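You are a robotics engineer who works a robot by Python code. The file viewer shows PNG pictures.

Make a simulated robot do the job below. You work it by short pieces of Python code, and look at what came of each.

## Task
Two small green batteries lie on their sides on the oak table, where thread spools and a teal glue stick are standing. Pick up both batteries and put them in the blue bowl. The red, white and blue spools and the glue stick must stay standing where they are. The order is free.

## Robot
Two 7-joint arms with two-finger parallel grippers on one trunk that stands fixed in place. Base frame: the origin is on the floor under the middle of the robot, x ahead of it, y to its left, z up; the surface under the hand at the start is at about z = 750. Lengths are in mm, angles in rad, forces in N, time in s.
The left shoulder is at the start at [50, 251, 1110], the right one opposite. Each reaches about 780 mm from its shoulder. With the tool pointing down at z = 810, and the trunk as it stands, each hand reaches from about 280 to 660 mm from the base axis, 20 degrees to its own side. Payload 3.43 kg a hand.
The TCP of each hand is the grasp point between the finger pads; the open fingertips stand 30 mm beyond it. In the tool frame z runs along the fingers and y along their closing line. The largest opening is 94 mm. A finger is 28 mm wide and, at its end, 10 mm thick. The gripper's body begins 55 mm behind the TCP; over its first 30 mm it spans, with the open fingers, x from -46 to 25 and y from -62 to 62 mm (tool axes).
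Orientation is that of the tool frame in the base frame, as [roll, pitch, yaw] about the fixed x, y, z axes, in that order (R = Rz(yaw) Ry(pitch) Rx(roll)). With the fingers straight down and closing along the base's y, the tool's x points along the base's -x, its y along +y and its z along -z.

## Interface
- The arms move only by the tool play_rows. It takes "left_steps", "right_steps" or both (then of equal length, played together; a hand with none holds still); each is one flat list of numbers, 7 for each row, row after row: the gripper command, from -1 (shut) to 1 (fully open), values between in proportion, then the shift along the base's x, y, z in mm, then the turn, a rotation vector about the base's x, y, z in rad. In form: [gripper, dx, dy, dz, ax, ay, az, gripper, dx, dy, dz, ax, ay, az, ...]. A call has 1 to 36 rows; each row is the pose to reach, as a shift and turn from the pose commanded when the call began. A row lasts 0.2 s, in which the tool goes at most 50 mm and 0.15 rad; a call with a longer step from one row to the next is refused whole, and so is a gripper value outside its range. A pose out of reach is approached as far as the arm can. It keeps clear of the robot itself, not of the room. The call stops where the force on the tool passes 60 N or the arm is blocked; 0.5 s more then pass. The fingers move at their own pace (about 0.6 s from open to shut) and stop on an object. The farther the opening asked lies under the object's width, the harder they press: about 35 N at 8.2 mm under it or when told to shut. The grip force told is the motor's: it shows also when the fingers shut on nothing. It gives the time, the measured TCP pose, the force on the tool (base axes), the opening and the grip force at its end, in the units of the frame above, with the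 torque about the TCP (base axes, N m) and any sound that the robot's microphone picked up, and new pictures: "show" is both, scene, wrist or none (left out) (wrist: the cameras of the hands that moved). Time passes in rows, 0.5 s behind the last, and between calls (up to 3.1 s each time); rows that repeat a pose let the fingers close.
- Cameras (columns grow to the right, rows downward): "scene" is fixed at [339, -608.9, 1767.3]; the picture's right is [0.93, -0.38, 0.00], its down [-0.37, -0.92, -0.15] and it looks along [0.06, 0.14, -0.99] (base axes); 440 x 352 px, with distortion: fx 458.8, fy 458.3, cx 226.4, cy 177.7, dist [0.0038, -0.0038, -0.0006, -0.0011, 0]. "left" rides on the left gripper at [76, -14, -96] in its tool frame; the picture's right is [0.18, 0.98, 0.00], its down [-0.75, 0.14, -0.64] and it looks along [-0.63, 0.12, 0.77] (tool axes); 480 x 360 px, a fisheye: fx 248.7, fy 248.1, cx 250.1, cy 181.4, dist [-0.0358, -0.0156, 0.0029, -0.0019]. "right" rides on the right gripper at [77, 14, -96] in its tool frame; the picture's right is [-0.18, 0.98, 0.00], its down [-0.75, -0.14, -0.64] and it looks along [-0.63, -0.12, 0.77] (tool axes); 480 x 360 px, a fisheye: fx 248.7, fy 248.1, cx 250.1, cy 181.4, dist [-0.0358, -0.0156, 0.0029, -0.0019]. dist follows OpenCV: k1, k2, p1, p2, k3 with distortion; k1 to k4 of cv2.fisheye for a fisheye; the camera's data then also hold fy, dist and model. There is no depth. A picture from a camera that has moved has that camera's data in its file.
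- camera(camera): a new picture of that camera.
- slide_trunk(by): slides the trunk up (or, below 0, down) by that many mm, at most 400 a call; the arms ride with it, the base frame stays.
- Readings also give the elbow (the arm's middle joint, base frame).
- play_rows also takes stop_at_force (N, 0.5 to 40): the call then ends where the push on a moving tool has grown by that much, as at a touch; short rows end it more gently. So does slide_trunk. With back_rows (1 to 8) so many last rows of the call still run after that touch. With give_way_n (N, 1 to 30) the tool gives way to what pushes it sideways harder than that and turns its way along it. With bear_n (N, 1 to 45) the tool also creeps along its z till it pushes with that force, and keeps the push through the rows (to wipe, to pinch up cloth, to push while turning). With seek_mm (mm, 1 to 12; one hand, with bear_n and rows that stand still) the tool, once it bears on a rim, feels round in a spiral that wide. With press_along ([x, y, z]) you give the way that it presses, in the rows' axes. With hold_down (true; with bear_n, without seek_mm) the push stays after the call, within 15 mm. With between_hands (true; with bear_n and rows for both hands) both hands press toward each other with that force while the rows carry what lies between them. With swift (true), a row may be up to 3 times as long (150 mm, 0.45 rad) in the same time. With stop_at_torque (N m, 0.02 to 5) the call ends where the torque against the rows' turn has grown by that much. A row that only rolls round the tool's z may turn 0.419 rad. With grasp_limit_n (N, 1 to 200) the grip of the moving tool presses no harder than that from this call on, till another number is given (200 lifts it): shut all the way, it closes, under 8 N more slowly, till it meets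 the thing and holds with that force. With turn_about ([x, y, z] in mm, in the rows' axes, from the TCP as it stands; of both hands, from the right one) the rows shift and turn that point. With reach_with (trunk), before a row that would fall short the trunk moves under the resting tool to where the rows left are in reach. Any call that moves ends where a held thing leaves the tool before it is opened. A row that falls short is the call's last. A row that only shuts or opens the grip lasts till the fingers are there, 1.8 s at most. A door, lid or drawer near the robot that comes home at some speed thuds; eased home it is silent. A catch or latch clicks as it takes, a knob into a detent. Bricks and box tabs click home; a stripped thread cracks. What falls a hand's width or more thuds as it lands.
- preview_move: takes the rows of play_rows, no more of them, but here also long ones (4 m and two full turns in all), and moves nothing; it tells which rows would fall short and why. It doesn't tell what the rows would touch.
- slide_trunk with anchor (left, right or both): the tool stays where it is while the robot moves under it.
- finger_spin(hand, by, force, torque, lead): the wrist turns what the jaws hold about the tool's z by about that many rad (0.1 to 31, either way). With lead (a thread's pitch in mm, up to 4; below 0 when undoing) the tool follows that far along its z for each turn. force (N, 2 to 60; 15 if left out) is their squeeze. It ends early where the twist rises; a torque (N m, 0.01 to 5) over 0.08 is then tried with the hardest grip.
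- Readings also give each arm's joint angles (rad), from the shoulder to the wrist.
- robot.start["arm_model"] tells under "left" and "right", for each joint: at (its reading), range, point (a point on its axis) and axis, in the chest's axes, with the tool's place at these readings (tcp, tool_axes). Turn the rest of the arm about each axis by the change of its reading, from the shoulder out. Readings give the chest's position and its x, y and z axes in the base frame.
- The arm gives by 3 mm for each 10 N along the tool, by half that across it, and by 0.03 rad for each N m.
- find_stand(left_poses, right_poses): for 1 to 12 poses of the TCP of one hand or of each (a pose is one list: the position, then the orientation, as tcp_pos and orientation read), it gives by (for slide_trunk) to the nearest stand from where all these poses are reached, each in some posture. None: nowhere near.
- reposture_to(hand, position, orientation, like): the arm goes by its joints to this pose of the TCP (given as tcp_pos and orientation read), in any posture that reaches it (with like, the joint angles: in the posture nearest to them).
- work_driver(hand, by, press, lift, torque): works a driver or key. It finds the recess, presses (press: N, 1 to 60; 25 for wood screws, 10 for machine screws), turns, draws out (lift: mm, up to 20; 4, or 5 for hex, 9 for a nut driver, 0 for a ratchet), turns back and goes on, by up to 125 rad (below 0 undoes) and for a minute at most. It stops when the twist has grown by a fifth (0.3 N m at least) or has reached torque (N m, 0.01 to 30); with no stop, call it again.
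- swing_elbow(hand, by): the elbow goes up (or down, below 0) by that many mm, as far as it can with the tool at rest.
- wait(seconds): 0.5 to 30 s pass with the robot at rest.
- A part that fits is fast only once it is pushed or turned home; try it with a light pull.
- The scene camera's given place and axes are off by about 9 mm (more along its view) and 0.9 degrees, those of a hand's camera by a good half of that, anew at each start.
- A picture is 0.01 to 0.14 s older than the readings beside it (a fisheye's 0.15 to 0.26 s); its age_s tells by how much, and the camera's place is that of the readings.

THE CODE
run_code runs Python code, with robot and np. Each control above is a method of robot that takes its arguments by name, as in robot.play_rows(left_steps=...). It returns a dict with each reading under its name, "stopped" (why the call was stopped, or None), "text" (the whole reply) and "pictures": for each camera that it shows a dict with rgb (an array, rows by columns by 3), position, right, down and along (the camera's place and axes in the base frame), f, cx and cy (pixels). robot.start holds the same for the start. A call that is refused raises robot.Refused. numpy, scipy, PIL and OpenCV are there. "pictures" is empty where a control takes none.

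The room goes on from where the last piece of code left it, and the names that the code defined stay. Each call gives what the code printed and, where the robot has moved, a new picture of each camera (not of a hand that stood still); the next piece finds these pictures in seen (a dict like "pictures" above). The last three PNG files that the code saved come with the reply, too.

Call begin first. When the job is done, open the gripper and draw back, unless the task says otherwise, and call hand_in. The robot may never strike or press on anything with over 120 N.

Request:
begin()

```text
The code runs in /workdir/runs/start0.
time: 0.0
left_tcp_pos: [401.0, -45.0, 1019.0]
left_orientation: [3.141, 0.0, -3.141]
left_wrist_force: [0.1, -0.1, -0.1]
left_ft_torque: [-0.03, 0.0, -0.03]
left_finger_gap: 94.3
left_gripper_force: 0.1
left_joint angles: [1.845, 0.016, -1.573, 1.424, -1.3, 1.614, -1.728]
left_elbow: [337.1, 234.3, 1189.2]
right_tcp_pos: [335.0, -437.2, 1099.9]
right_orientation: [3.142, 0.001, -3.141]
right_wrist_force: [0.6, -0.5, 0.1]
right_ft_torque: [0.0, 0.0, -0.01]
right_finger_gap: 93.6
right_gripper_force: 0.1
right_joint angles: [0.051, 1.995, 0.248, 1.847, -1.075, 1.719, -2.786]
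right_elbow: [65.1, -518.0, 1236.1]
trunk travel left (down, up): [-325.0, 107.0]
chest position: [-0.9, -0.1, 1109.6]
chest axes: [[1.0, 0.0, 0.0], [0.0, 1.0, 0.0], [0.0, 0.0, 1.0]]
at 0 s; pictures: scene, right, left
```

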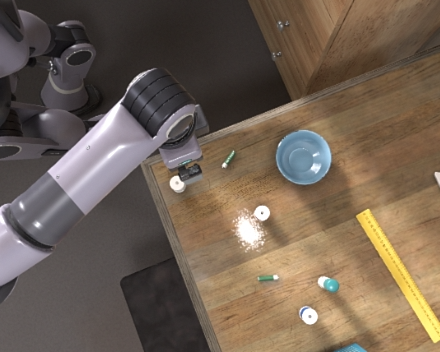

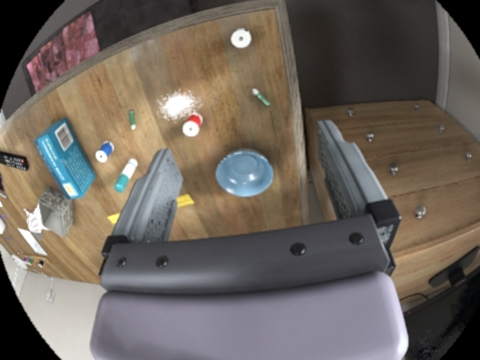

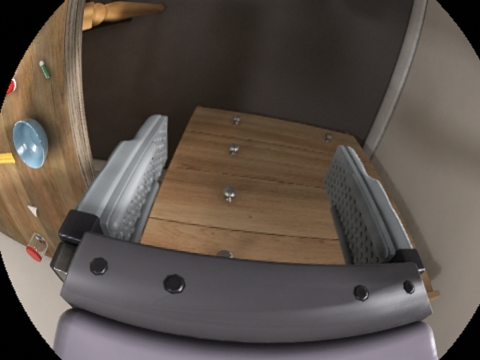

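```python
import cv2, numpy as np
from PIL import Image
from scipy.spatial.transform import Rotation as Rot
print(robot.start.keys())
P0=robot.start['pictures']
for k,p in P0.items():
    print(k,{a:(b if a!='rgb' else b.shape) for a,b in p.items()})
def up(p,name,s=3,box=None):
    im=Image.fromarray(p['rgb'])
    if box: im=im.crop(box)
    im.resize((im.width*s,im.height*s),Image.LANCZOS).save(name)
up(P0['scene'],'s.png',3);up(P0['right'],'r.png',3)
print(robot.start['arm_model'])
```

```text
dict_keys(['stopped', 'text', 'time', 'left_tcp_pos', 'left_orientation', 'left_wrist_force', 'left_ft_torque', 'left_finger_gap', 'left_gripper_force', 'left_joint angles', 'left_elbow', 'right_tcp_pos', 'right_orientation', 'right_wrist_force', 'right_ft_torque', 'right_finger_gap', 'right_gripper_force', 'right_joint angles', 'right_elbow', 'trunk travel left (down, up)', 'chest position', 'chest axes', 'pictures', 'arm_model'])
scene {'position': array([ 339. , -608.9, 1767.3]), 'right': array([ 0.9269, -0.3752,  0.    ]), 'down': array([-0.371 , -0.9166, -0.1488]), 'along': array([ 0.0558,  0.1379, -0.9889]), 'f': 458.8, 'cx': 226.4, 'cy': 177.7, 'fy': 458.3, 'dist': array([ 0.0038, -0.0038, -0.0006, -0.0011,  0.    ]), 'model': 'radial', 'age_s': 0.016, 'rgb': (352, 440, 3)}
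right {'position': array([ 258. , -423.6, 1196.4]), 'right': array([0.182 , 0.9833, 0.0013]), 'down': array([ 0.7537, -0.1405,  0.642 ]), 'along': array([ 0.6315, -0.1158, -0.7667]), 'f': 248.7, 'cx': 250.1, 'cy': 181.4, 'fy': 248.1, 'dist': array([-0.0358, -0.0156,  0.0029, -0.0019]), 'model': 'fisheye', 'age_s': 0.231, 'rgb': (360, 480, 3)}
left {'position': array([ 323.6,  -60.4, 1114. ]), 'right': array([-0.1843,  0.9829,  0.    ]), 'down': array([0.7533, 0.1413, 0.6422]), 'along': array([ 0.6312,  0.1184, -0.7666]), 'f': 248.7, 'cx': 250.1, 'cy': 181.4, 'fy': 248.1, 'dist': array([-0.0358, -0.0156,  0.0029, -0.0019]), 'model': 'fisheye', 'age_s': 0.24, 'rgb': (360, 480, 3)}
{'left': {'at': [1.84394, 0.01606, -1.57167, 1.42367, -1.30079, 1.61373, -1.72823], 'range': [[-1.15192, 2.96706], [-0.40143, 2.56563], [-2.56563, 2.56563], [0.03491, 2.51327], [-2.86234, 2.86234], [-2.00713, 2.00713], [-3.00197, 3.00197]], 'point': [[50.0, 186.7, 0.0], [50.0, 251.1, 0.0], [136.0, 252.6, 24.1], [336.8, 235.9, 80.3], [370.3, 148.2, 89.6], [401.0, -45.0, 98.0], [401.0, -45.0, 43.0]], 'axis': [[0.0, -1.0, 0.0], [-0.2698, 0.0, 0.9629], [-0.9628, -0.016, -0.2697], [0.2697, 0.0009, -0.9629], [-0.1567, 0.9867, -0.043], [0.9876, 0.1569, -0.0002], [0.0002, 0.0, 1.0]], 'slides': [False, False, False, False, False, False, False], 'tcp': [400.9, -45.0, -92.0], 'tool_axes': [[-1.0, 0.0, 0.0002], [0.0, 1.0, 0.0], [-0.0002, 0.0, -1.0]]}, 'right': {'at': [0.04992, 1.99543, 0.24784, 1.84726, -1.07512, 1.71985, -2.78502], 'range': [[-1.15192, 2.96706], [-0.40143, 2.56563], [-2.56563, 2.56563], [0.03491, 2.51327], [-2.86234, 2.86234], [-2.00713, 2.00713], [-3.00197, 3.00197]], 'point': [[50.0, -186.7, 0.0], [50.0, -251.1, 0.0], [48.2, -332.5, 36.7], [63.0, -520.3, 127.9], [153.2, -505.4, 151.0], [334.7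, -437.6, 180.2], [334.7, -437.6, 125.2]], 'axis': [[0.0, -1.0, 0.0], [-0.9988, 0.0, -0.0498], [-0.0205, -0.9112, 0.4115], [-0.2891, 0.3994, 0.87], [0.9263, 0.346, 0.149], [-0.3499, 0.9368, 0.0004], [0.0003, 0.0006, -1.0]], 'slides': [False, False, False, False, False, False, False], 'tcp': [334.7, -437.5, -9.8], 'tool_axes': [[-1.0, -0.001, -0.0003], [-0.001, 1.0, 0.0006], [0.0003, 0.0006, -1.0]]}}
at 0 s; pictures: s.png, r.png
```

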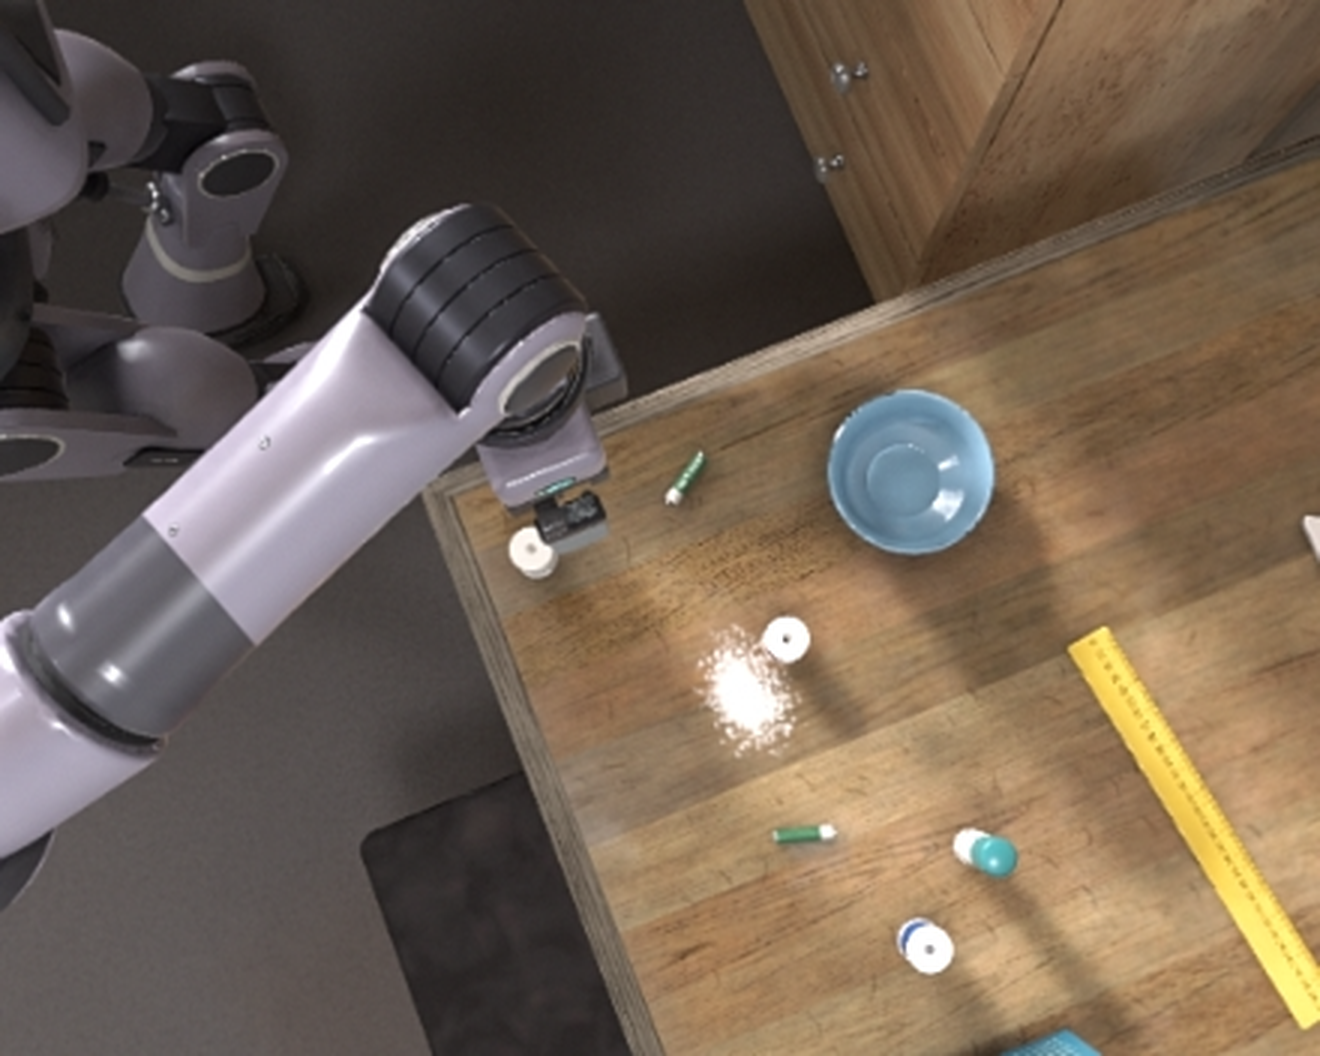

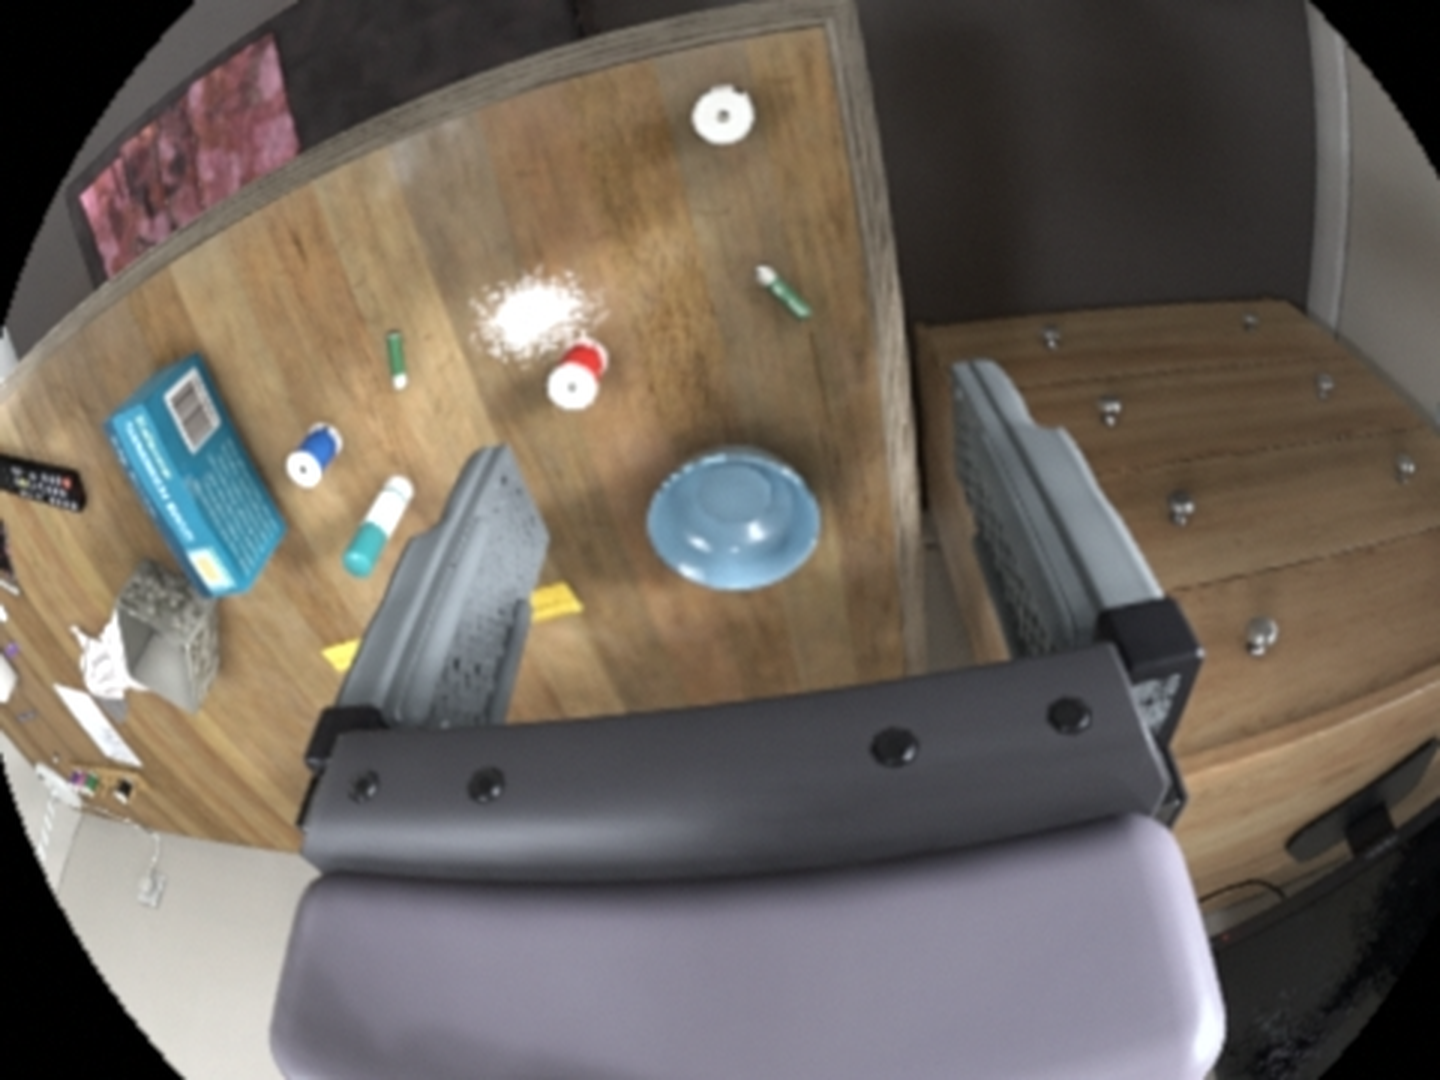

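```python
def ray(p,u,v):
    K=np.array([[p['f'],0,p['cx']],[0,p['fy'],p['cy']],[0,0,1]])
    pt=np.array([[[u,v]]],float)
    if p['model']=='fisheye':
        x,y=(u-p['cx'])/p['f'],(v-p['cy'])/p['fy']
        td=np.hypot(x,y); k=p['dist']; t=td
        for i in range(50):
            t=t-(t*(1+k[0]*t**2+k[1]*t**4+k[2]*t**6+k[3]*t**8)-td)/(1+3*k[0]*t**2+5*k[1]*t**4+7*k[2]*t**6+9*k[3]*t**8)
        d=np.array([np.sin(t)*x/td,np.sin(t)*y/td,np.cos(t)])
    else:
        x,y=cv2.undistortPoints(pt,K,np.array(p['dist']))[0,0]
        d=np.array([x,y,1.]);d/=np.linalg.norm(d)
    return np.array(p['position']), d[0]*np.array(p['right'])+d[1]*np.array(p['down'])+d[2]*np.array(p['along'])
def onz(p,u,v,z):
    o,d=ray(p,u,v); return o+d*(z-o[2])/d[2]
def proj(p,X):
    X=np.array(X,float)-p['position']; x,y,z=X@p['right'],X@p['down'],X@p['along']
    if p['model']=='fisheye':
        r=np.hypot(x,y);t=np.arctan2(r,z);k=p['dist']
        td=t*(1+k[0]*t**2+k[1]*t**4+k[2]*t**6+k[3]*t**8)
        return np.array([p['cx']+p['f']*td*x/r,p['cy']+p['fy']*td*y/r])
    K=np.array([[p['f'],0,p['cx']],[0,p['fy'],p['cy']],[0,0,1]])
    return cv2.projectPoints(np.array([[x,y,z]]),np.zeros(3),np.zeros(3),K,np.array(p['dist']))[0][0,0]
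def tri(obs):
    A=np.zeros((3,3));b=np.zeros(3);rs=[]
    for p,u,v in obs:
        o,d=ray(p,u,v);M=np.eye(3)-np.outer(d,d);A+=M;b+=M@o;rs.append((o,M))
    X=np.linalg.solve(A,b)
    return X.round(1),[round(float(np.linalg.norm(M@(X-o))),1) for o,M in rs]
def px(u,v,s=3): return (u+.5)/s-.5,(v+.5)/s-.5
S=P0['scene'];R=P0['right']
pts={'b1white':((672,499),(762,272)),'b1end':((702,455),(808,315)),'b2white':((833,832),(400,385)),'b2end':((774,836),(394,333)),
'white':((531,549),(723,116)),'red':((786,639),(572,387)),'blue':((929,949),(303,469)),'glue':((997,857),(358,562)),'bowl':((911,472),(734,521)),'ruler':((1107,628),(583,607))}
for k,(a,b) in pts.items():
    print(k,tri([(S,*px(*a)),(R,*px(*b))]),onz(S,*px(*a),755).round(),onz(R,*px(*b),755).round())
```

```text
b1white (array([ 399.9, -443.5,  774.3]), [0.8, 0.8]) [ 400. -441.  755.] [ 407. -444.  755.]
b1end (array([ 432.6, -421.1,  773.9]), [0.8, 0.8]) [ 434. -418.  755.] [ 441. -420.  755.]
b2white (array([ 420.5, -707.2,  763.1]), [5.1, 5.1]) [ 417. -710.  755.] [ 428. -710.  755.]
b2end (array([ 380.7, -694. ,  764.5]), [5.4, 5.4]) [ 376. -697.  755.] [ 388. -698.  755.]
white (array([ 294.9, -445.9,  818.3]), [2.9, 2.9]) [ 289. -437.  755.] [ 304. -448.  755.]
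red (array([ 436.9, -568.9,  802.5]), [3.5, 3.5]) [ 439. -569.  755.] [ 462. -584.  755.]
blue (array([ 448.8, -800.5,  796.2]), [5.7, 5.7]) [ 448. -811.  755.] [ 474. -837.  755.]
glue (array([ 507.4, -753.6,  845. ]), [5.3, 5.3]) [ 519. -771.  755.] [ 577. -835.  755.]
bowl (array([ 565.6, -492.8,  793.6]), [0.9, 0.9]) [ 574. -489.  755.] [ 596. -499.  755.]
ruler (array([ 665.3, -648.3,  749.4]), [3.4, 3.4]) [ 661. -651.  755.] [ 663. -643.  755.]
at 0 s; pictures: none, as the robot has not moved
```

```python
last=robot.start
R0=np.array([[-1,0,0],[0,1,0],[0,0,-1.]])
cmd={'p':np.array(last['right_tcp_pos'],float),'R':Rot.from_euler('xyz',last['right_orientation']).as_matrix(),'g':1.0}
def Ryaw(a): return Rot.from_euler('z',a).as_matrix()@R0
def mkrows(p,Rt,g,step=25,astep=0.08,hold=1):
    dp=np.array(p,float)-cmd['p']; rv=Rot.from_matrix(Rt@cmd['R'].T).as_rotvec()
    n=max(1,int(np.ceil(max(np.linalg.norm(dp)/step,np.linalg.norm(rv)/astep))))
    rows=[]
    for i in range(1,n+1): rows+= [g,*(dp*i/n),*(rv*i/n)]
    for i in range(hold): rows+=[g,*dp,*rv]
    return [float(x) for x in rows]
def rep(r):
    print({k:r[k] for k in ['stopped','time','right_tcp_pos','right_orientation','right_wrist_force','right_finger_gap','right_gripper_force','right_joint angles','right_elbow'] if k in r})
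    for l in r['text'].split('\n'):
        if 'sound' in l or 'short' in l or 'hear' in l: print(l)
def go(p,yaw=None,g=None,step=25,astep=0.08,hold=1,Rt=None,**kw):
    global last
    if Rt is None: Rt=cmd['R'] if yaw is None else Ryaw(yaw)
    if g is None: g=cmd['g']
    r=robot.play_rows(right_steps=mkrows(p,Rt,g,step,astep,hold),**kw)
    last=r;cmd['g']=g
    if r['stopped']:
        cmd['p']=np.array(r['right_tcp_pos'],float);cmd['R']=Rot.from_euler('xyz',r['right_orientation']).as_matrix()
    else:
        cmd['p']=np.array(p,float);cmd['R']=Rt
    rep(r);return r
def prev(p,yaw):
    print(p,yaw,robot.preview_move(right_steps=mkrows(p,Ryaw(yaw),1,40,0.12,0))['text'])
prev([420,-432,780],0.6);prev([402,-703,780],-0.3);prev([570,-492,800],0.3);prev([400,-450,950],0)
```

```text
[420, -432, 780] 0.6 right hand would fall short: row 6, 7, 8, 9 (row 6: joint 1, 7 at its end (1 is at the shoulder); short by 35.0 mm and 0.07 rad; another posture of the arm reaches the last pose; with reach_with the robot looks for a place from which the rows are in reach)
[402, -703, 780] -0.3 right hand would fall short: row 6, 7, 8, 9, 10, 11 (row 6: joint 7 at its end (1 is at the shoulder); short by 9.0 mm and 0.0 rad; the last pose is in reach with the trunk moved by -50.0 mm; with reach_with the robot looks for a place from which the rows are in reach)
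[570, -492, 800] 0.3 right hand would fall short: row 6, 7, 8, 9, 10 (row 6: joint 1, 7 at its end (1 is at the shoulder); short by 39.0 mm and 0.035 rad; another posture of the arm reaches the last pose; with reach_with the robot looks for a place from which the rows are in reach)
[400, -450, 950] 0 every row is in reach
at 0 s; pictures: scene
```

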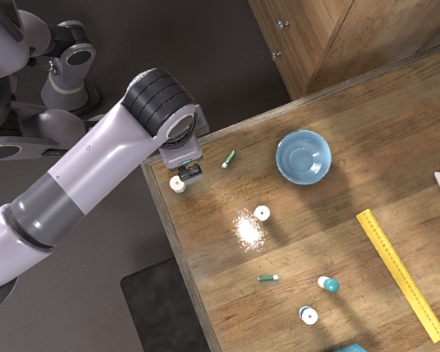

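```python
from scipy.optimize import least_squares
M=robot.start['arm_model']['right']
def fk(q,chest=None,allp=False):
    if chest is None: chest=np.array(last['chest position'])
    Rr=np.eye(3);t=np.zeros(3);pts=[]
    for i in range(7):
        a=np.array(M['axis'][i]);a=a/np.linalg.norm(a);p=np.array(M['point'][i])
        pts.append(Rr@p+t+chest)
        Ri=Rot.from_rotvec(a*(q[i]-M['at'][i])).as_matrix();ti=p-Ri@p
        t=Rr@ti+t;Rr=Rr@Ri
    P=Rr@np.array(M['tcp'])+t+chest;RR=Rr@np.array(M['tool_axes']).T
    return (P,RR,pts) if allp else (P,RR)
lo=np.array(M['range'])[:,0];hi=np.array(M['range'])[:,1]
def ik(p,Rt,q0,chest=None,w=0.01):
    def f(q):
        P,RR=fk(q,chest);return np.r_[(P-p)/100,Rot.from_matrix(RR@Rt.T).as_rotvec()*3,w*(q-q0)]
    s=least_squares(f,np.clip(q0,lo+.01,hi-.01),bounds=(lo,hi));return s.x,np.linalg.norm(f(s.x)[:6])
rng=np.random.default_rng(0)
np.set_printoptions(suppress=True,precision=2,linewidth=150)
for p,yaw in [([420,-432,780],0.6),([420,-432,780],0.6-np.pi),([402,-703,780],-0.3),([402,-703,780],-0.3+np.pi),([570,-492,800],0)]:
    print(p,yaw)
    for i in range(8):
        q0=rng.uniform(lo,hi)*0.7
        q,e=ik(np.array(p),Ryaw(yaw),q0)
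        if e<0.02: print('  ',q,fk(q,allp=True)[2][3].round())
```

```text
[420, -432, 780] 0.6
   [ 1.92  1.04 -2.57  1.61 -1.37  0.89  2.95] [ 205. -503. 1149.]
   [ 1.92  0.04  2.57  1.61 -2.14 -0.63 -1.76] [ 334. -275. 1196.]
   [ 1.37 -0.34  1.77  1.61 -1.36 -1.31 -1.91] [ 329. -169. 1047.]
   [-1.12  2.21  0.37  1.61 -1.23  0.77  2.9 ] [ 221. -487. 1172.]
   [ 0.34  0.45  0.17  1.61 -2.74  2.01  2.39] [ 155. -385.  865.]
   [ 0.34  0.45  0.17  1.61  0.4  -2.01 -0.75] [ 155. -385.  865.]
[420, -432, 780] -2.541592653589793
   [ 1.27 -0.36  1.64  1.61  1.86  1.41 -1.88] [ 321. -166. 1023.]
   [ 0.97  1.2  -1.25  1.61 -1.79  1.33 -0.2 ] [ 156. -522. 1044.]
   [ 0.82  1.18 -1.06  1.61  1.3  -1.39  2.92] [ 151. -520. 1028.]
   [ 0.48  1.03 -0.55  1.61 -2.04  1.59 -0.3 ] [ 140. -501.  974.]
   [ 0.77 -0.23  1.    1.61  2.36  1.84 -1.62] [ 262. -199.  907.]
[402, -703, 780] -0.3
[402, -703, 780] 2.8415926535897933
[570, -492, 800] 0
   [ 1.22  0.48 -0.42  0.25  0.56 -1.47 -0.37] [ 308. -380. 1036.]
   [ 1.22  0.39  0.29  0.25 -0.15 -1.49 -0.45] [ 312. -370. 1033.]
   [ 1.3   0.54 -1.22  0.26  1.31 -1.4  -0.3 ] [ 306. -389. 1045.]
   [ 1.21  0.41  0.12  0.25  0.02 -1.49 -0.43] [ 311. -373. 1033.]
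   [ 1.25  0.52 -0.84  0.25  0.95 -1.44 -0.33] [ 306. -385. 1040.]
   [ 1.22  0.4   0.25  0.25 -0.1  -1.49 -0.45] [ 312. -371. 1033.]
   [ 1.33  0.43 -0.61  0.03  0.7  -1.38 -0.42] [ 320. -366. 1060.]
   [1.46 0.36 2.57 0.25 0.65 1.26 2.63] [ 320. -366. 1062.]
at 0 s; pictures: none, as the robot has not moved
```

```python
r=robot.slide_trunk(by=-120);last=r;print(r['text'])
cmd['p']=np.array(r['right_tcp_pos'],float)
prev([402,-703,780],-0.3);prev([570,-492,800],-0.8);prev([420,-432,780],-2.54);prev([420,-432,780],0.6);prev([400,-700,900],-0.3)
```

```text
time: 2.0
left_tcp_pos: [400.5, -44.4, 897.6]
left_orientation: [3.141, 0.0, -3.141]
left_wrist_force: [0.7, 0.5, 0.8]
left_ft_torque: [0.01, 0.01, -0.01]
left_finger_gap: 94.3
left_gripper_force: 0.1
left_joint angles: [1.85, 0.016, -1.573, 1.422, -1.295, 1.613, -1.73]
left_elbow: [334.5, 236.9, 1070.5]
right_tcp_pos: [336.1, -438.9, 980.5]
right_orientation: [3.142, 0.003, -3.141]
right_wrist_force: [0.0, -0.3, 0.1]
right_ft_torque: [0.02, -0.02, -0.01]
right_finger_gap: 93.6
right_gripper_force: 0.1
right_joint angles: [0.049, 2.002, 0.251, 1.843, -1.07, 1.721, -2.787]
right_elbow: [63.8, -521.4, 1119.4]
trunk travel left (down, up): [-205.0, 227.0]
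chest position: [-0.2, 1.0, 989.1]
chest axes: [[1.0, 0.0, 0.0001], [0.0, 1.0, 0.0], [-0.0001, 0.0, 1.0]]
[402, -703, 780] -0.3 right hand would fall short: row 5, 6, 7, 8, 9 (row 5: joint 7 at its end (1 is at the shoulder); short by 13.0 mm and 0.017 rad; another posture of the arm reaches the last pose; with reach_with the robot looks for a place from which the rows are in reach)
[570, -492, 800] -0.8 right hand would fall short: row 8 (row 8: joint 1, 2 at its end (1 is at the shoulder); short by 15.0 mm and 0.035 rad; another posture of the arm reaches the last pose; with reach_with the robot looks for a place from which the rows are in reach)
[420, -432, 780] -2.54 every row is in reach
[420, -432, 780] 0.6 right hand would fall short: row 4, 5, 6 (row 4: joint 7 at its end (1 is at the shoulder); short by 32.0 mm and 0.087 rad; another posture of the arm reaches the last pose; with reach_with the robot looks for a place from which the rows are in reach)
[400, -700, 900] -0.3 right hand would fall short: row 5, 6, 7, 8 (row 5: joint 7 at its end (1 is at the shoulder); short by 33.0 mm and 0.035 rad; another posture of the arm reaches the last pose; with reach_with the robot looks for a place from which the rows are in reach)
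at 2 s; pictures: scene, right, left
```

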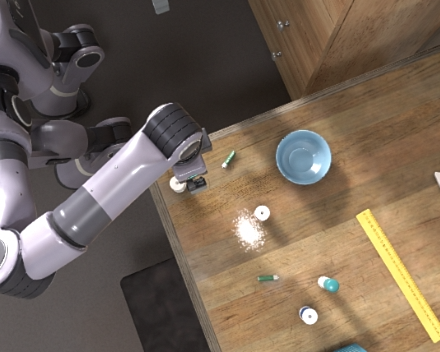

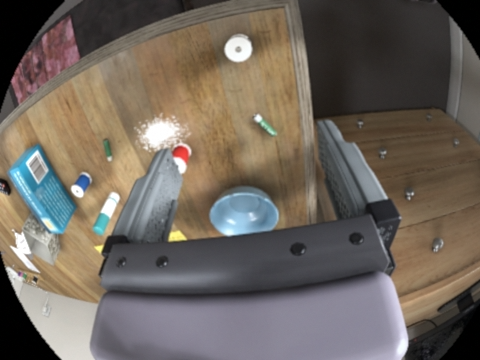

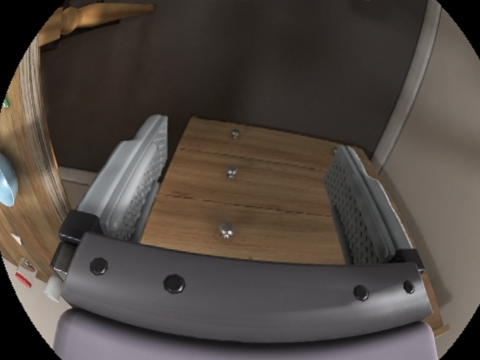

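```python
V=[P0['right'],seen['right']]
for p,yaw in [([420,-432,780],0.6),([420,-432,780],0.6-np.pi),([402,-703,780],-0.3),([402,-703,900],-0.3),([402,-703,780],-0.3+np.pi),([570,-492,800],0),([570,-492,800],-1.5)]:
    print(p,yaw);sol=[]
    for i in range(25):
        q0=rng.uniform(lo,hi)*0.7
        q,e=ik(np.array(p),Ryaw(yaw),q0)
        if e<0.02: sol.append((np.min(np.minimum(q-lo,hi-q)),q))
    sol.sort(key=lambda s:-s[0])
    for m,q in sol[:6]: print('  ',round(m,2),q,fk(q,allp=True)[2][3].round())
```

```text
[420, -432, 780] 0.6
   0.52 [ 1.66  1.29 -1.75  1.72  1.58 -1.48 -0.18] [ 150. -531.  995.]
   0.44 [ 1.35  1.29 -1.37  1.72  1.51 -1.57 -0.18] [ 149. -531.  972.]
   0.43 [ 1.32  1.29 -1.33  1.72  1.5  -1.58 -0.18] [ 149. -531.  969.]
   0.42 [-0.73  2.1   0.36  1.72  1.93 -1.1  -0.25] [ 169. -503. 1093.]
   0.09 [ 1.88 -0.31  2.01  1.72 -1.83 -1.2  -1.89] [ 328. -177. 1070.]
   0.07 [ 1.23 -0.34  1.22  1.72 -1.27 -1.84 -1.88] [ 322. -170.  899.]
[420, -432, 780] -2.541592653589793
   0.54 [ 1.72  1.29 -1.81  1.72 -1.55  1.47 -0.18] [ 150. -531.  999.]
   0.46 [ 1.45  1.3  -1.48  1.72 -1.61  1.54 -0.18] [ 149. -531.  978.]
   0.44 [ 1.37  1.29 -1.4   1.72 -1.63  1.56 -0.18] [ 149. -531.  973.]
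   0.43 [ 1.98  1.26 -2.13  1.72 -1.47  1.38 -0.18] [ 153. -528. 1022.]
   0.43 [ 1.34  1.29 -1.36  1.72 -1.63  1.57 -0.18] [ 149. -531.  971.]
   0.43 [ 1.33  1.29 -1.35  1.72 -1.64  1.58 -0.18] [ 149. -531.  970.]
[402, -703, 780] -0.3
   0.51 [1.59 0.64 1.73 0.56 1.42 1.49 2.25] [ 277. -443.  989.]
   0.46 [ 1.45  1.18 -1.43  0.56  1.52 -1.55 -0.33] [ 180. -518.  977.]
   0.43 [ 1.49  0.64  1.5   0.56 -1.44 -1.57 -0.89] [ 277. -443.  971.]
   0.39 [ 1.3   1.16 -1.06  0.56  1.29 -1.62 -0.34] [ 182. -516.  963.]
   0.31 [ 1.15  1.1  -0.61  0.56  0.98 -1.7  -0.37] [ 188. -511.  945.]
   0.3 [ 1.32  0.67  1.12  0.56 -0.94 -1.71 -0.84] [ 267. -449.  943.]
[402, -703, 900] -0.3
   0.28 [ 2.    1.06 -2.1   0.38 -1.36  1.71  2.73] [ 200. -501. 1047.]
   0.2 [ 1.8   1.08 -1.41  0.39  1.27 -1.81 -0.42] [ 203. -503. 1028.]
   0.18 [ 1.69  0.74  1.01  0.39 -1.15 -1.83 -0.79] [ 256. -462. 1024.]
   0.17 [ 1.67  0.74  0.95  0.38 -1.08 -1.84 -0.78] [ 256. -464. 1022.]
   0.17 [-0.99  2.21  0.11  0.39  2.58 -1.58 -0.5 ] [ 210. -488. 1071.]
   0.16 [ 1.67  0.75  0.93  0.39 -1.05 -1.85 -0.78] [ 255. -464. 1021.]
[402, -703, 780] 2.8415926535897933
   0.52 [ 1.6   0.64  1.75  0.56  1.39  1.48 -0.89] [ 277. -444.  991.]
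   0.49 [ 1.54  1.18 -1.63  0.56 -1.51  1.52 -0.33] [ 181. -518.  984.]
   0.48 [ 1.55  0.64  1.64  0.56  1.53  1.53 -0.89] [ 277. -443.  982.]
   0.47 [ 1.5   1.18 -1.52  0.56 -1.57  1.54 -0.33] [ 180. -518.  980.]
   0.46 [ 1.46  1.18 -1.45  0.56 -1.61  1.55 -0.33] [ 180. -518.  978.]
   0.4 [ 1.77  1.15 -2.17  0.56 -1.17  1.42 -0.35] [ 185. -515. 1005.]
[570, -492, 800] 0
   0.42 [ 1.56  0.16  1.52  0.56 -1.52 -1.59 -0.72] [ 341. -317.  986.]
   0.4 [1.54 0.16 1.46 0.56 1.69 1.61 2.42] [ 340. -317.  982.]
   0.39 [ 1.52  0.71 -1.39  0.56  1.42 -1.62 -0.15] [ 288. -429.  980.]
   0.38 [ 1.52  0.16  1.38  0.56 -1.37 -1.63 -0.72] [ 340. -318.  977.]
   0.37 [1.5  0.17 1.34 0.56 1.81 1.64 2.43] [ 340. -318.  974.]
   0.36 [ 1.48  0.7  -1.26  0.56  1.32 -1.65 -0.16] [ 289. -428.  973.]
[570, -492, 800] -1.5
   0.48 [ 1.63  0.71 -1.78  0.56 -1.4   1.52 -1.79] [ 288. -429. 1000.]
   0.48 [ 1.63  0.71 -1.76  0.56 -1.42  1.53 -1.79] [ 288. -429.  999.]
   0.36 [ 1.48  0.7  -1.25  0.56 -1.83  1.65 -1.8 ] [ 289. -428.  973.]
   0.33 [ 1.44  0.69 -1.11  0.57  1.2  -1.68  1.33] [ 290. -426.  966.]
   0.31 [ 1.42  0.68 -1.05  0.57  1.14 -1.69  1.33] [ 291. -424.  963.]
   0.24 [ 1.34  0.63 -0.69  0.57  0.83 -1.77  1.27] [ 295. -414.  946.]
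at 2 s; pictures: none, as the robot has not moved
```

```python
q0=np.array(last['right_joint angles'])
for tgt in ([380,-520,980],[400,-560,960]):
  for like in ([1.6,1.3,-1.6,1.7,1.5,-1.6,-0.2],[2.0,1.3,-1.8,1.5,1.5,-1.6,-0.2]):
    q1,e=ik(np.array(tgt),Ryaw(0),np.array(like));print(tgt,q1,e)
    for s in np.linspace(0,1,9):
        P,RR,pp=fk(q0+(q1-q0)*s,allp=True);print('   ',P.round(),RR[:,2],pp[3].round(),pp[5].round())
```

```text
[380, -520, 980] [ 2.32  1.33 -1.88  1.46  1.7  -2.01  0.13] 0.00016376396942808334
    [ 335. -436.  982.] [ 0. -0. -1.] [  63. -518. 1119.] [ 335. -436. 1172.]
    [ 389. -394. 1021.] [ 0.41  0.5  -0.76] [  36. -530. 1091.] [ 312. -490. 1166.]
    [ 439. -408. 1109.] [ 0.74  0.64 -0.21] [  24. -539. 1059.] [ 298. -530. 1149.]
    [ 470. -489. 1177.] [0.9  0.34 0.26] [  27. -545. 1029.] [ 298. -555. 1128.]
    [ 489. -589. 1173.] [ 0.94 -0.13  0.32] [  42. -548. 1007.] [ 311. -564. 1112.]
    [ 503. -644. 1104.] [ 0.9  -0.43 -0.01] [  65. -548.  997.] [ 332. -561. 1106.]
    [ 499. -631. 1021.] [ 0.76 -0.43 -0.49] [  90. -546. 1001.] [ 355. -549. 1115.]
    [ 458. -575.  972.] [ 0.45 -0.22 -0.87] [ 110. -541. 1018.] [ 373. -534. 1137.]
    [ 380. -520.  980.] [ 0.  0. -1.] [ 120. -535. 1046.] [ 380. -520. 1170.]
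[380, -520, 980] [ 2.32  1.33 -1.88  1.46  1.7  -2.01  0.13] 7.008991164809783e-05
    [ 335. -436.  982.] [ 0. -0. -1.] [  63. -518. 1119.] [ 335. -436. 1172.]
    [ 389. -394. 1021.] [ 0.41  0.5  -0.76] [  36. -530. 1091.] [ 312. -490. 1166.]
    [ 439. -408. 1109.] [ 0.74  0.64 -0.21] [  24. -539. 1059.] [ 298. -530. 1149.]
    [ 470. -489. 1177.] [0.9  0.34 0.26] [  27. -545. 1029.] [ 298. -555. 1128.]
    [ 489. -589. 1173.] [ 0.94 -0.13  0.32] [  42. -548. 1007.] [ 311. -564. 1112.]
    [ 503. -644. 1104.] [ 0.9  -0.43 -0.01] [  65. -548.  997.] [ 332. -561. 1106.]
    [ 499. -631. 1021.] [ 0.76 -0.43 -0.49] [  90. -546. 1001.] [ 355. -549. 1115.]
    [ 458. -575.  972.] [ 0.45 -0.22 -0.87] [ 110. -541. 1018.] [ 373. -534. 1137.]
    [ 380. -520.  980.] [ 0.  0. -1.] [ 120. -535. 1046.] [ 380. -520. 1170.]
[400, -560, 960] [ 1.98  1.3  -1.54  1.27  1.55 -2.01 -0.03] 6.132100605909069e-05
    [ 335. -436.  982.] [ 0. -0. -1.] [  63. -518. 1119.] [ 335. -436. 1172.]
    [ 395. -399. 1023.] [ 0.42  0.49 -0.77] [  40. -530. 1091.] [ 316. -492. 1168.]
    [ 449. -420. 1112.] [ 0.76  0.61 -0.22] [  30. -539. 1061.] [ 304. -536. 1153.]
    [ 478. -511. 1181.] [0.92 0.3  0.25] [  34. -545. 1032.] [ 303. -568. 1133.]
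    [ 489. -623. 1177.] [ 0.92 -0.2   0.33] [  48. -548. 1009.] [ 314. -585. 1114.]
    [ 494. -694. 1105.] [ 0.84 -0.54  0.01] [  70. -548.  996.] [ 335. -590. 1104.]
    [ 488. -690. 1013.] [ 0.68 -0.55 -0.48] [  96. -545.  995.] [ 360. -585. 1105.]
    [ 459. -631.  956.] [ 0.4  -0.3  -0.87] [ 120. -539. 1006.] [ 383. -574. 1121.]
    [ 400. -560.  960.] [ 0. -0. -1.] [ 139. -532. 1029.] [ 400. -560. 1150.]
[400, -560, 960] [ 2.13  1.3  -1.75  1.27  1.61 -1.96 -0.03] 2.1105493565986867e-05
    [ 335. -436.  982.] [ 0. -0. -1.] [  63. -518. 1119.] [ 335. -436. 1172.]
    [ 393. -401. 1020.] [ 0.41  0.49 -0.77] [  38. -530. 1091.] [ 315. -494. 1166.]
    [ 447. -423. 1106.] [ 0.76  0.61 -0.22] [  28. -539. 1059.] [ 303. -540. 1148.]
    [ 478. -513. 1171.] [0.92 0.3  0.24] [  32. -545. 1029.] [ 303. -571. 1125.]
    [ 494. -622. 1164.] [ 0.93 -0.18  0.31] [  47. -548. 1007.] [ 316. -587. 1105.]
    [ 502. -687. 1091.] [ 0.86 -0.51 -0.02] [  71. -548.  996.] [ 339. -590. 1094.]
    [ 496. -682. 1003.] [ 0.69 -0.52 -0.5 ] [  97. -545.  997.] [ 365. -583. 1098.]
    [ 463. -625.  952.] [ 0.4  -0.28 -0.87] [ 120. -539. 1013.] [ 387. -571. 1117.]
    [ 400. -560.  960.] [ 0. -0. -1.] [ 135. -532. 1039.] [ 400. -560. 1150.]
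at 2 s; pictures: none, as the robot has not moved
```

```python
r=robot.slide_trunk(by=40);last=r;rep(r);print(r['chest position'])
q1,e=ik(np.array([400,-540,970]),Ryaw(0),np.array([2.0,1.3,-1.7,1.35,1.55,-1.8,0]));print(q1,e)
r=robot.reposture_to(hand='right',position=[400,-540,970],orientation=[np.pi,0,np.pi],like=[float(x) for x in q1]);last=r;print(r['text'])
cmd['p']=np.array([400,-540,970.]);cmd['R']=Ryaw(0)
```

```text
{'stopped': None, 'time': 3.1, 'right_tcp_pos': [335.3, -438.7, 1018.1], 'right_orientation': [3.14, 0.001, -3.141], 'right_wrist_force': [-0.2, 0.4, -0.8], 'right_finger_gap': 93.6, 'right_gripper_force': 0.0, 'right_joint angles': [0.049, 1.997, 0.25, 1.847, -1.075, 1.721, -2.786], 'right_elbow': [62.9, -518.9, 1156.9]}
[-0.6, -0.9, 1029.0]
[ 2.02  1.35 -1.69  1.41  1.62 -1.91  0.07] 8.552188306659105e-06
time: 8.4
left_tcp_pos: [401.7, -45.5, 937.3]
left_orientation: [3.141, 0.0, -3.141]
left_wrist_force: [0.4, 0.7, -0.3]
left_ft_torque: [0.0, 0.04, -0.01]
left_finger_gap: 94.3
left_gripper_force: 0.2
left_joint angles: [1.819, 0.017, -1.576, 1.436, -1.323, 1.604, -1.721]
left_elbow: [334.7, 237.8, 1113.6]
right_tcp_pos: [399.3, -539.9, 970.6]
right_orientation: [3.139, 0.002, -3.14]
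right_wrist_force: [0.0, 0.3, 0.1]
right_ft_torque: [-0.01, -0.02, 0.0]
right_finger_gap: 93.6
right_gripper_force: 0.1
right_joint angles: [1.765, 1.363, -1.401, 1.429, 1.562, -1.929, 0.066]
right_elbow: [130.1, -539.4, 1059.7]
trunk travel left (down, up): [-245.0, 187.0]
chest position: [0.7, 0.0, 1039.2]
chest axes: [[1.0, 0.0, 0.0], [0.0, 1.0, 0.0001], [0.0, -0.0001, 1.0]]
at 8 s; pictures: scene, right, left
```

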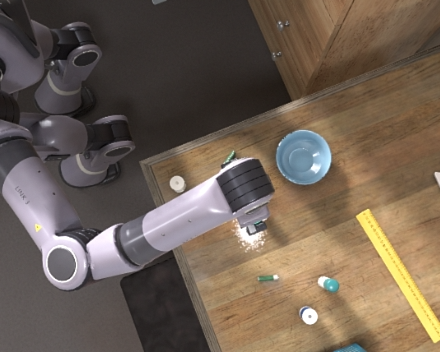

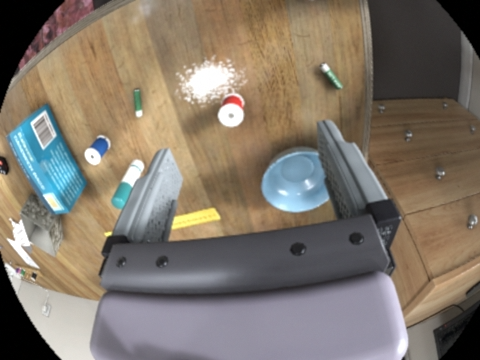

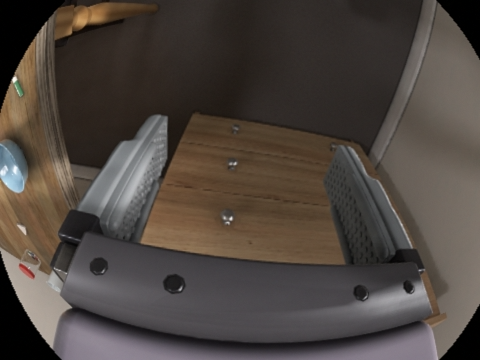

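```python
V.append(seen['right'])
prev([402,-703,780],-0.3);prev([570,-492,800],0);prev([420,-432,780],0.6);prev([400,-700,900],-0.3)
r=go([410,-450,900],yaw=-0.5,hold=2,show='wrist');V.append(r['pictures']['right'])
r=go([420,-432,880],yaw=0.6,hold=2,show='wrist');V.append(r['pictures']['right'])
up(V[-2],'a.png',3);up(V[-1],'b.png',3)
```

```text
[402, -703, 780] -0.3 every row is in reach
[570, -492, 800] 0 every row is in reach
[420, -432, 780] 0.6 every row is in reach
[400, -700, 900] -0.3 every row is in reach
{'stopped': None, 'time': 10.2, 'right_tcp_pos': [411.4, -452.4, 898.7], 'right_orientation': [3.139, -0.001, 2.639], 'right_wrist_force': [-0.2, -0.4, -0.2], 'right_finger_gap': 93.6, 'right_gripper_force': 0.0, 'right_joint angles': [1.599, 1.333, -1.442, 1.702, 1.6, -1.726, 0.873], 'right_elbow': [138.8, -536.7, 1044.4]}
{'stopped': None, 'time': 13.5, 'right_tcp_pos': [419.0, -431.9, 880.3], 'right_orientation': [-3.141, -0.001, -2.54], 'right_wrist_force': [-0.6, 0.5, 0.3], 'right_finger_gap': 93.6, 'right_gripper_force': 0.0, 'right_joint angles': [1.513, 1.295, -1.421, 1.717, 1.569, -1.667, -0.18], 'right_elbow': [151.3, -529.8, 1043.7]}
at 14 s; pictures: scene, right, a.png, b.png
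```

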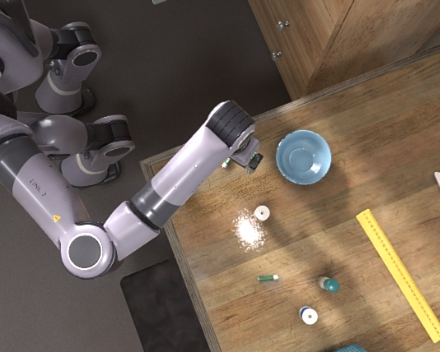

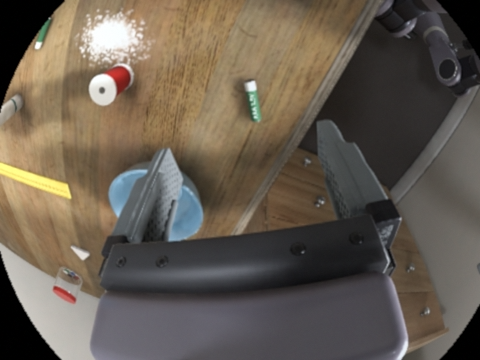

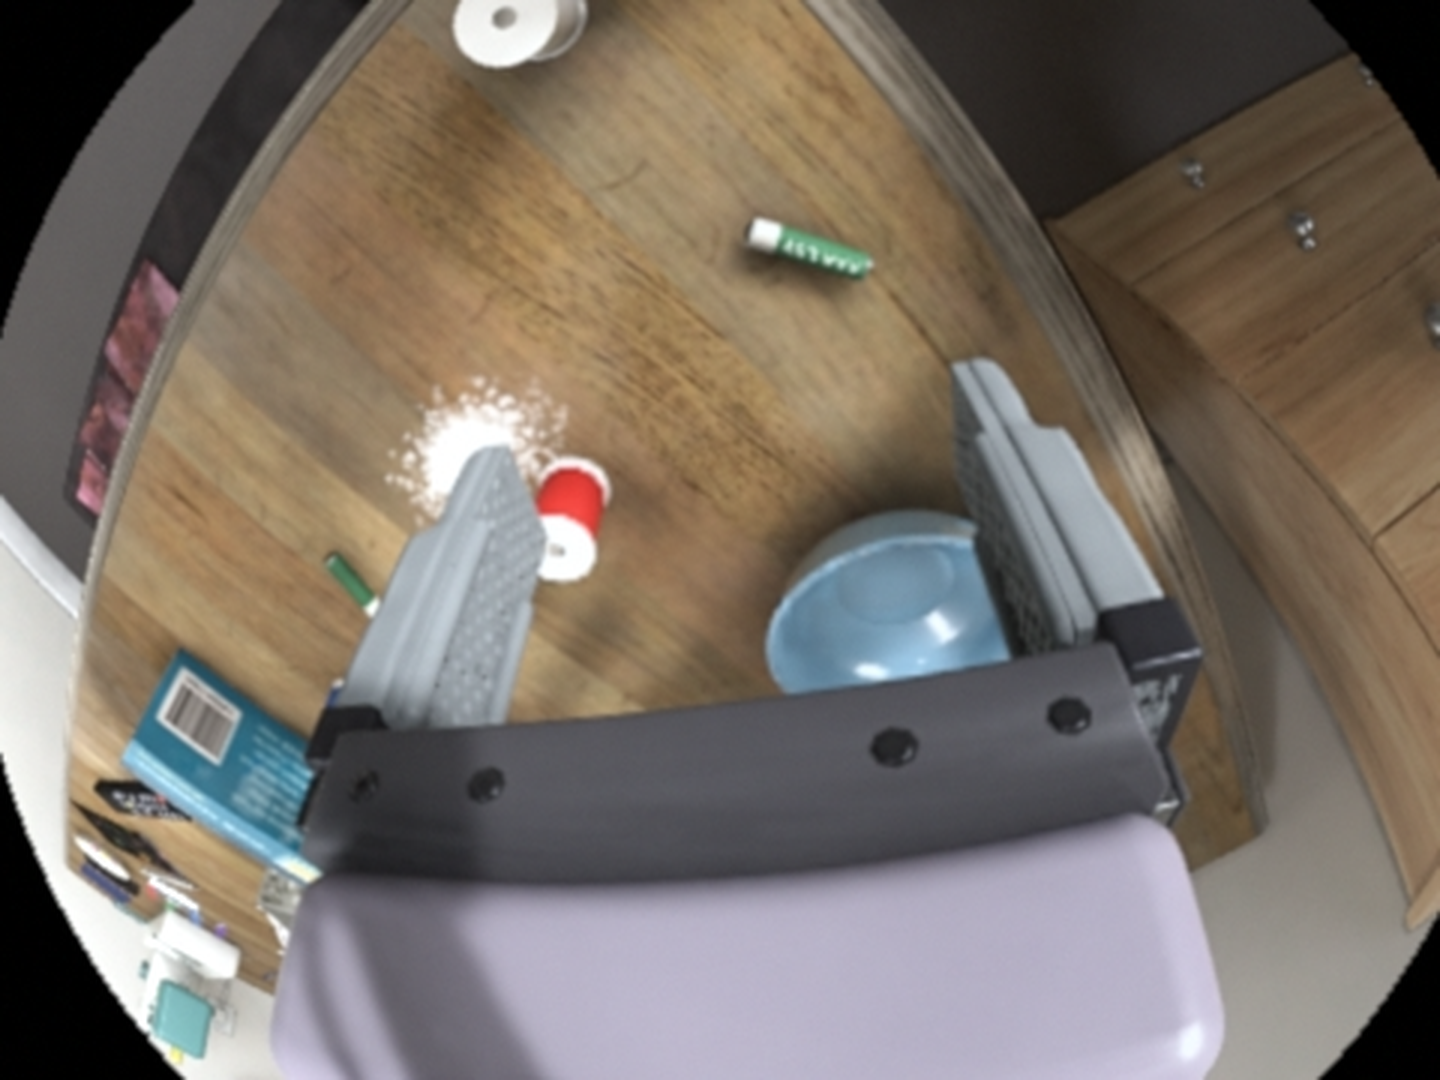

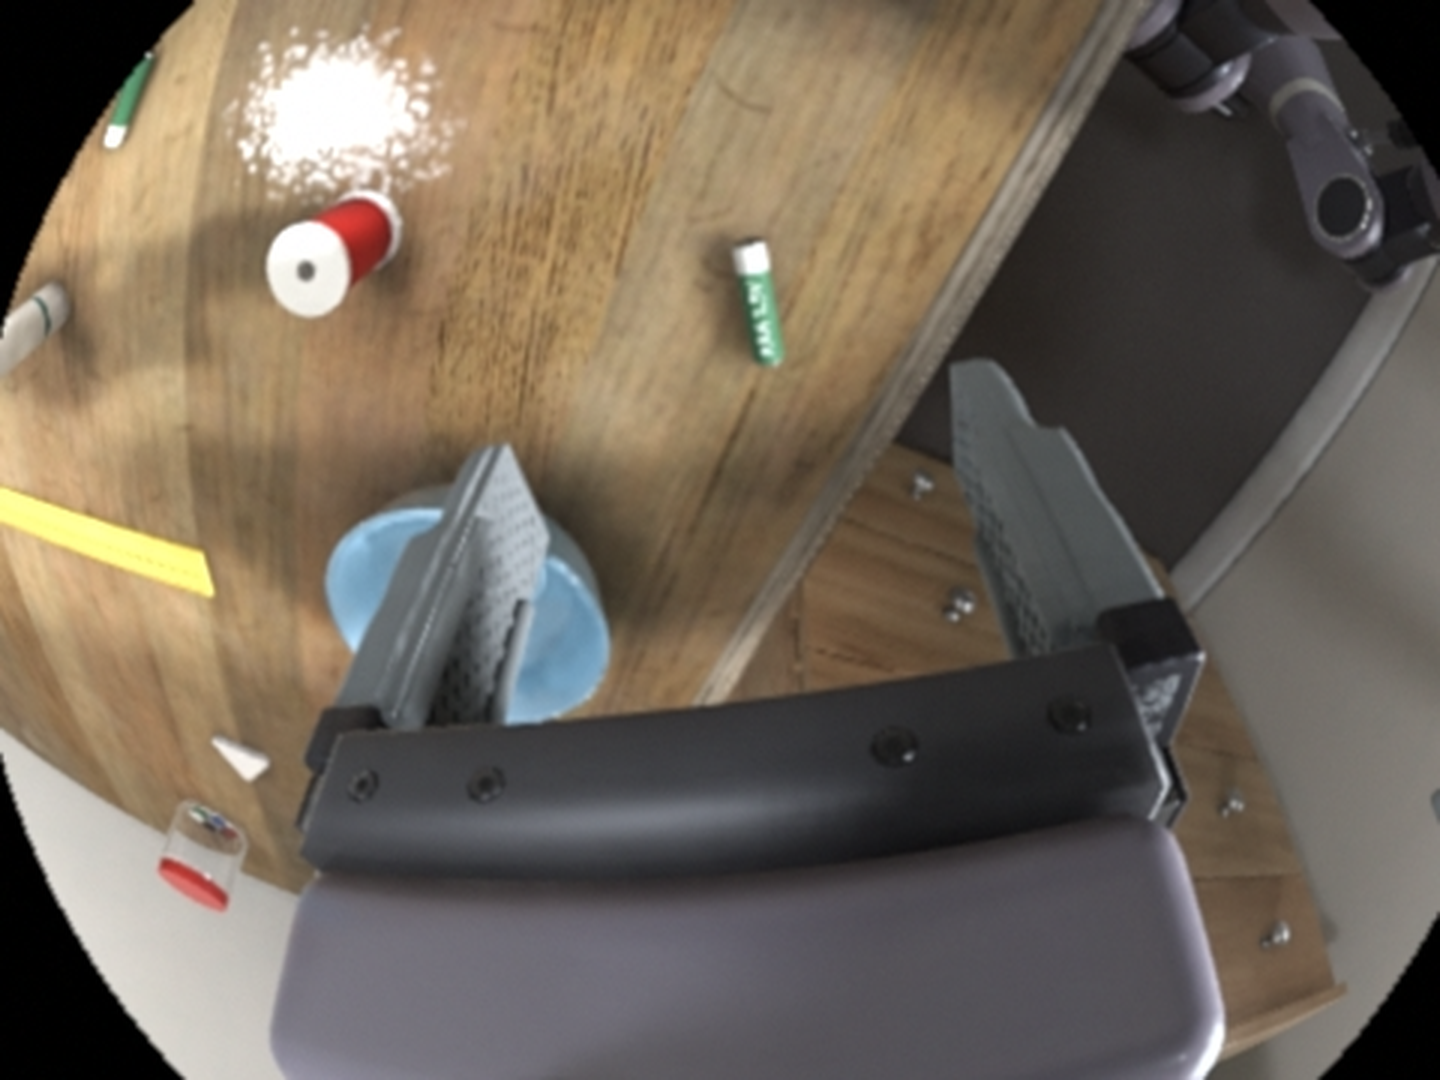

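```python
def projN(p,X):
    X=np.array(X,float)-p['position']; x,y,z=X@p['right'],X@p['down'],X@p['along']
    r=np.hypot(x,y)+1e-9;t=np.arctan2(r,z);k=p['dist']
    td=t*(1+k[0]*t**2+k[1]*t**4+k[2]*t**6+k[3]*t**8)
    return np.stack([p['cx']+p['f']*td*x/r,p['cy']+p['fy']*td*y/r],-1)
hm=np.full((360,480),255,np.uint8)
cv2.fillPoly(hm,[np.array([[80,360],[95,235],[112,215],[132,170],[160,143],[175,145],[187,178],[175,235],[325,215],[312,118],[335,115],[362,142],[405,200],[415,360]])],0)
yy,xx=np.mgrid[:360,:480];hm[np.hypot(xx-245,yy-181)>245]=0
X0,X1,Y0,Y1=260,700,-850,-395
def ortho(p,z=750,sc=1.5,box=(X0,X1,Y0,Y1)):
    xs=np.arange(box[0],box[1],1/sc);ys=np.arange(box[3],box[2],-1/sc)
    G=np.stack([*np.meshgrid(xs,ys),np.full((len(ys),len(xs)),z)],-1)
    uv=projN(p,G).astype(np.float32)
    return cv2.remap(p['rgb'],uv[...,0],uv[...,1],cv2.INTER_CUBIC),cv2.remap(hm,uv[...,0],uv[...,1],cv2.INTER_NEAREST),uv
O=[ortho(p) for p in V]
Image.fromarray(np.hstack([o[0]*(o[1][...,None]>0) for o in O[2:]])).save('o.png')
```

```text
at 14 s; pictures: o.png
```

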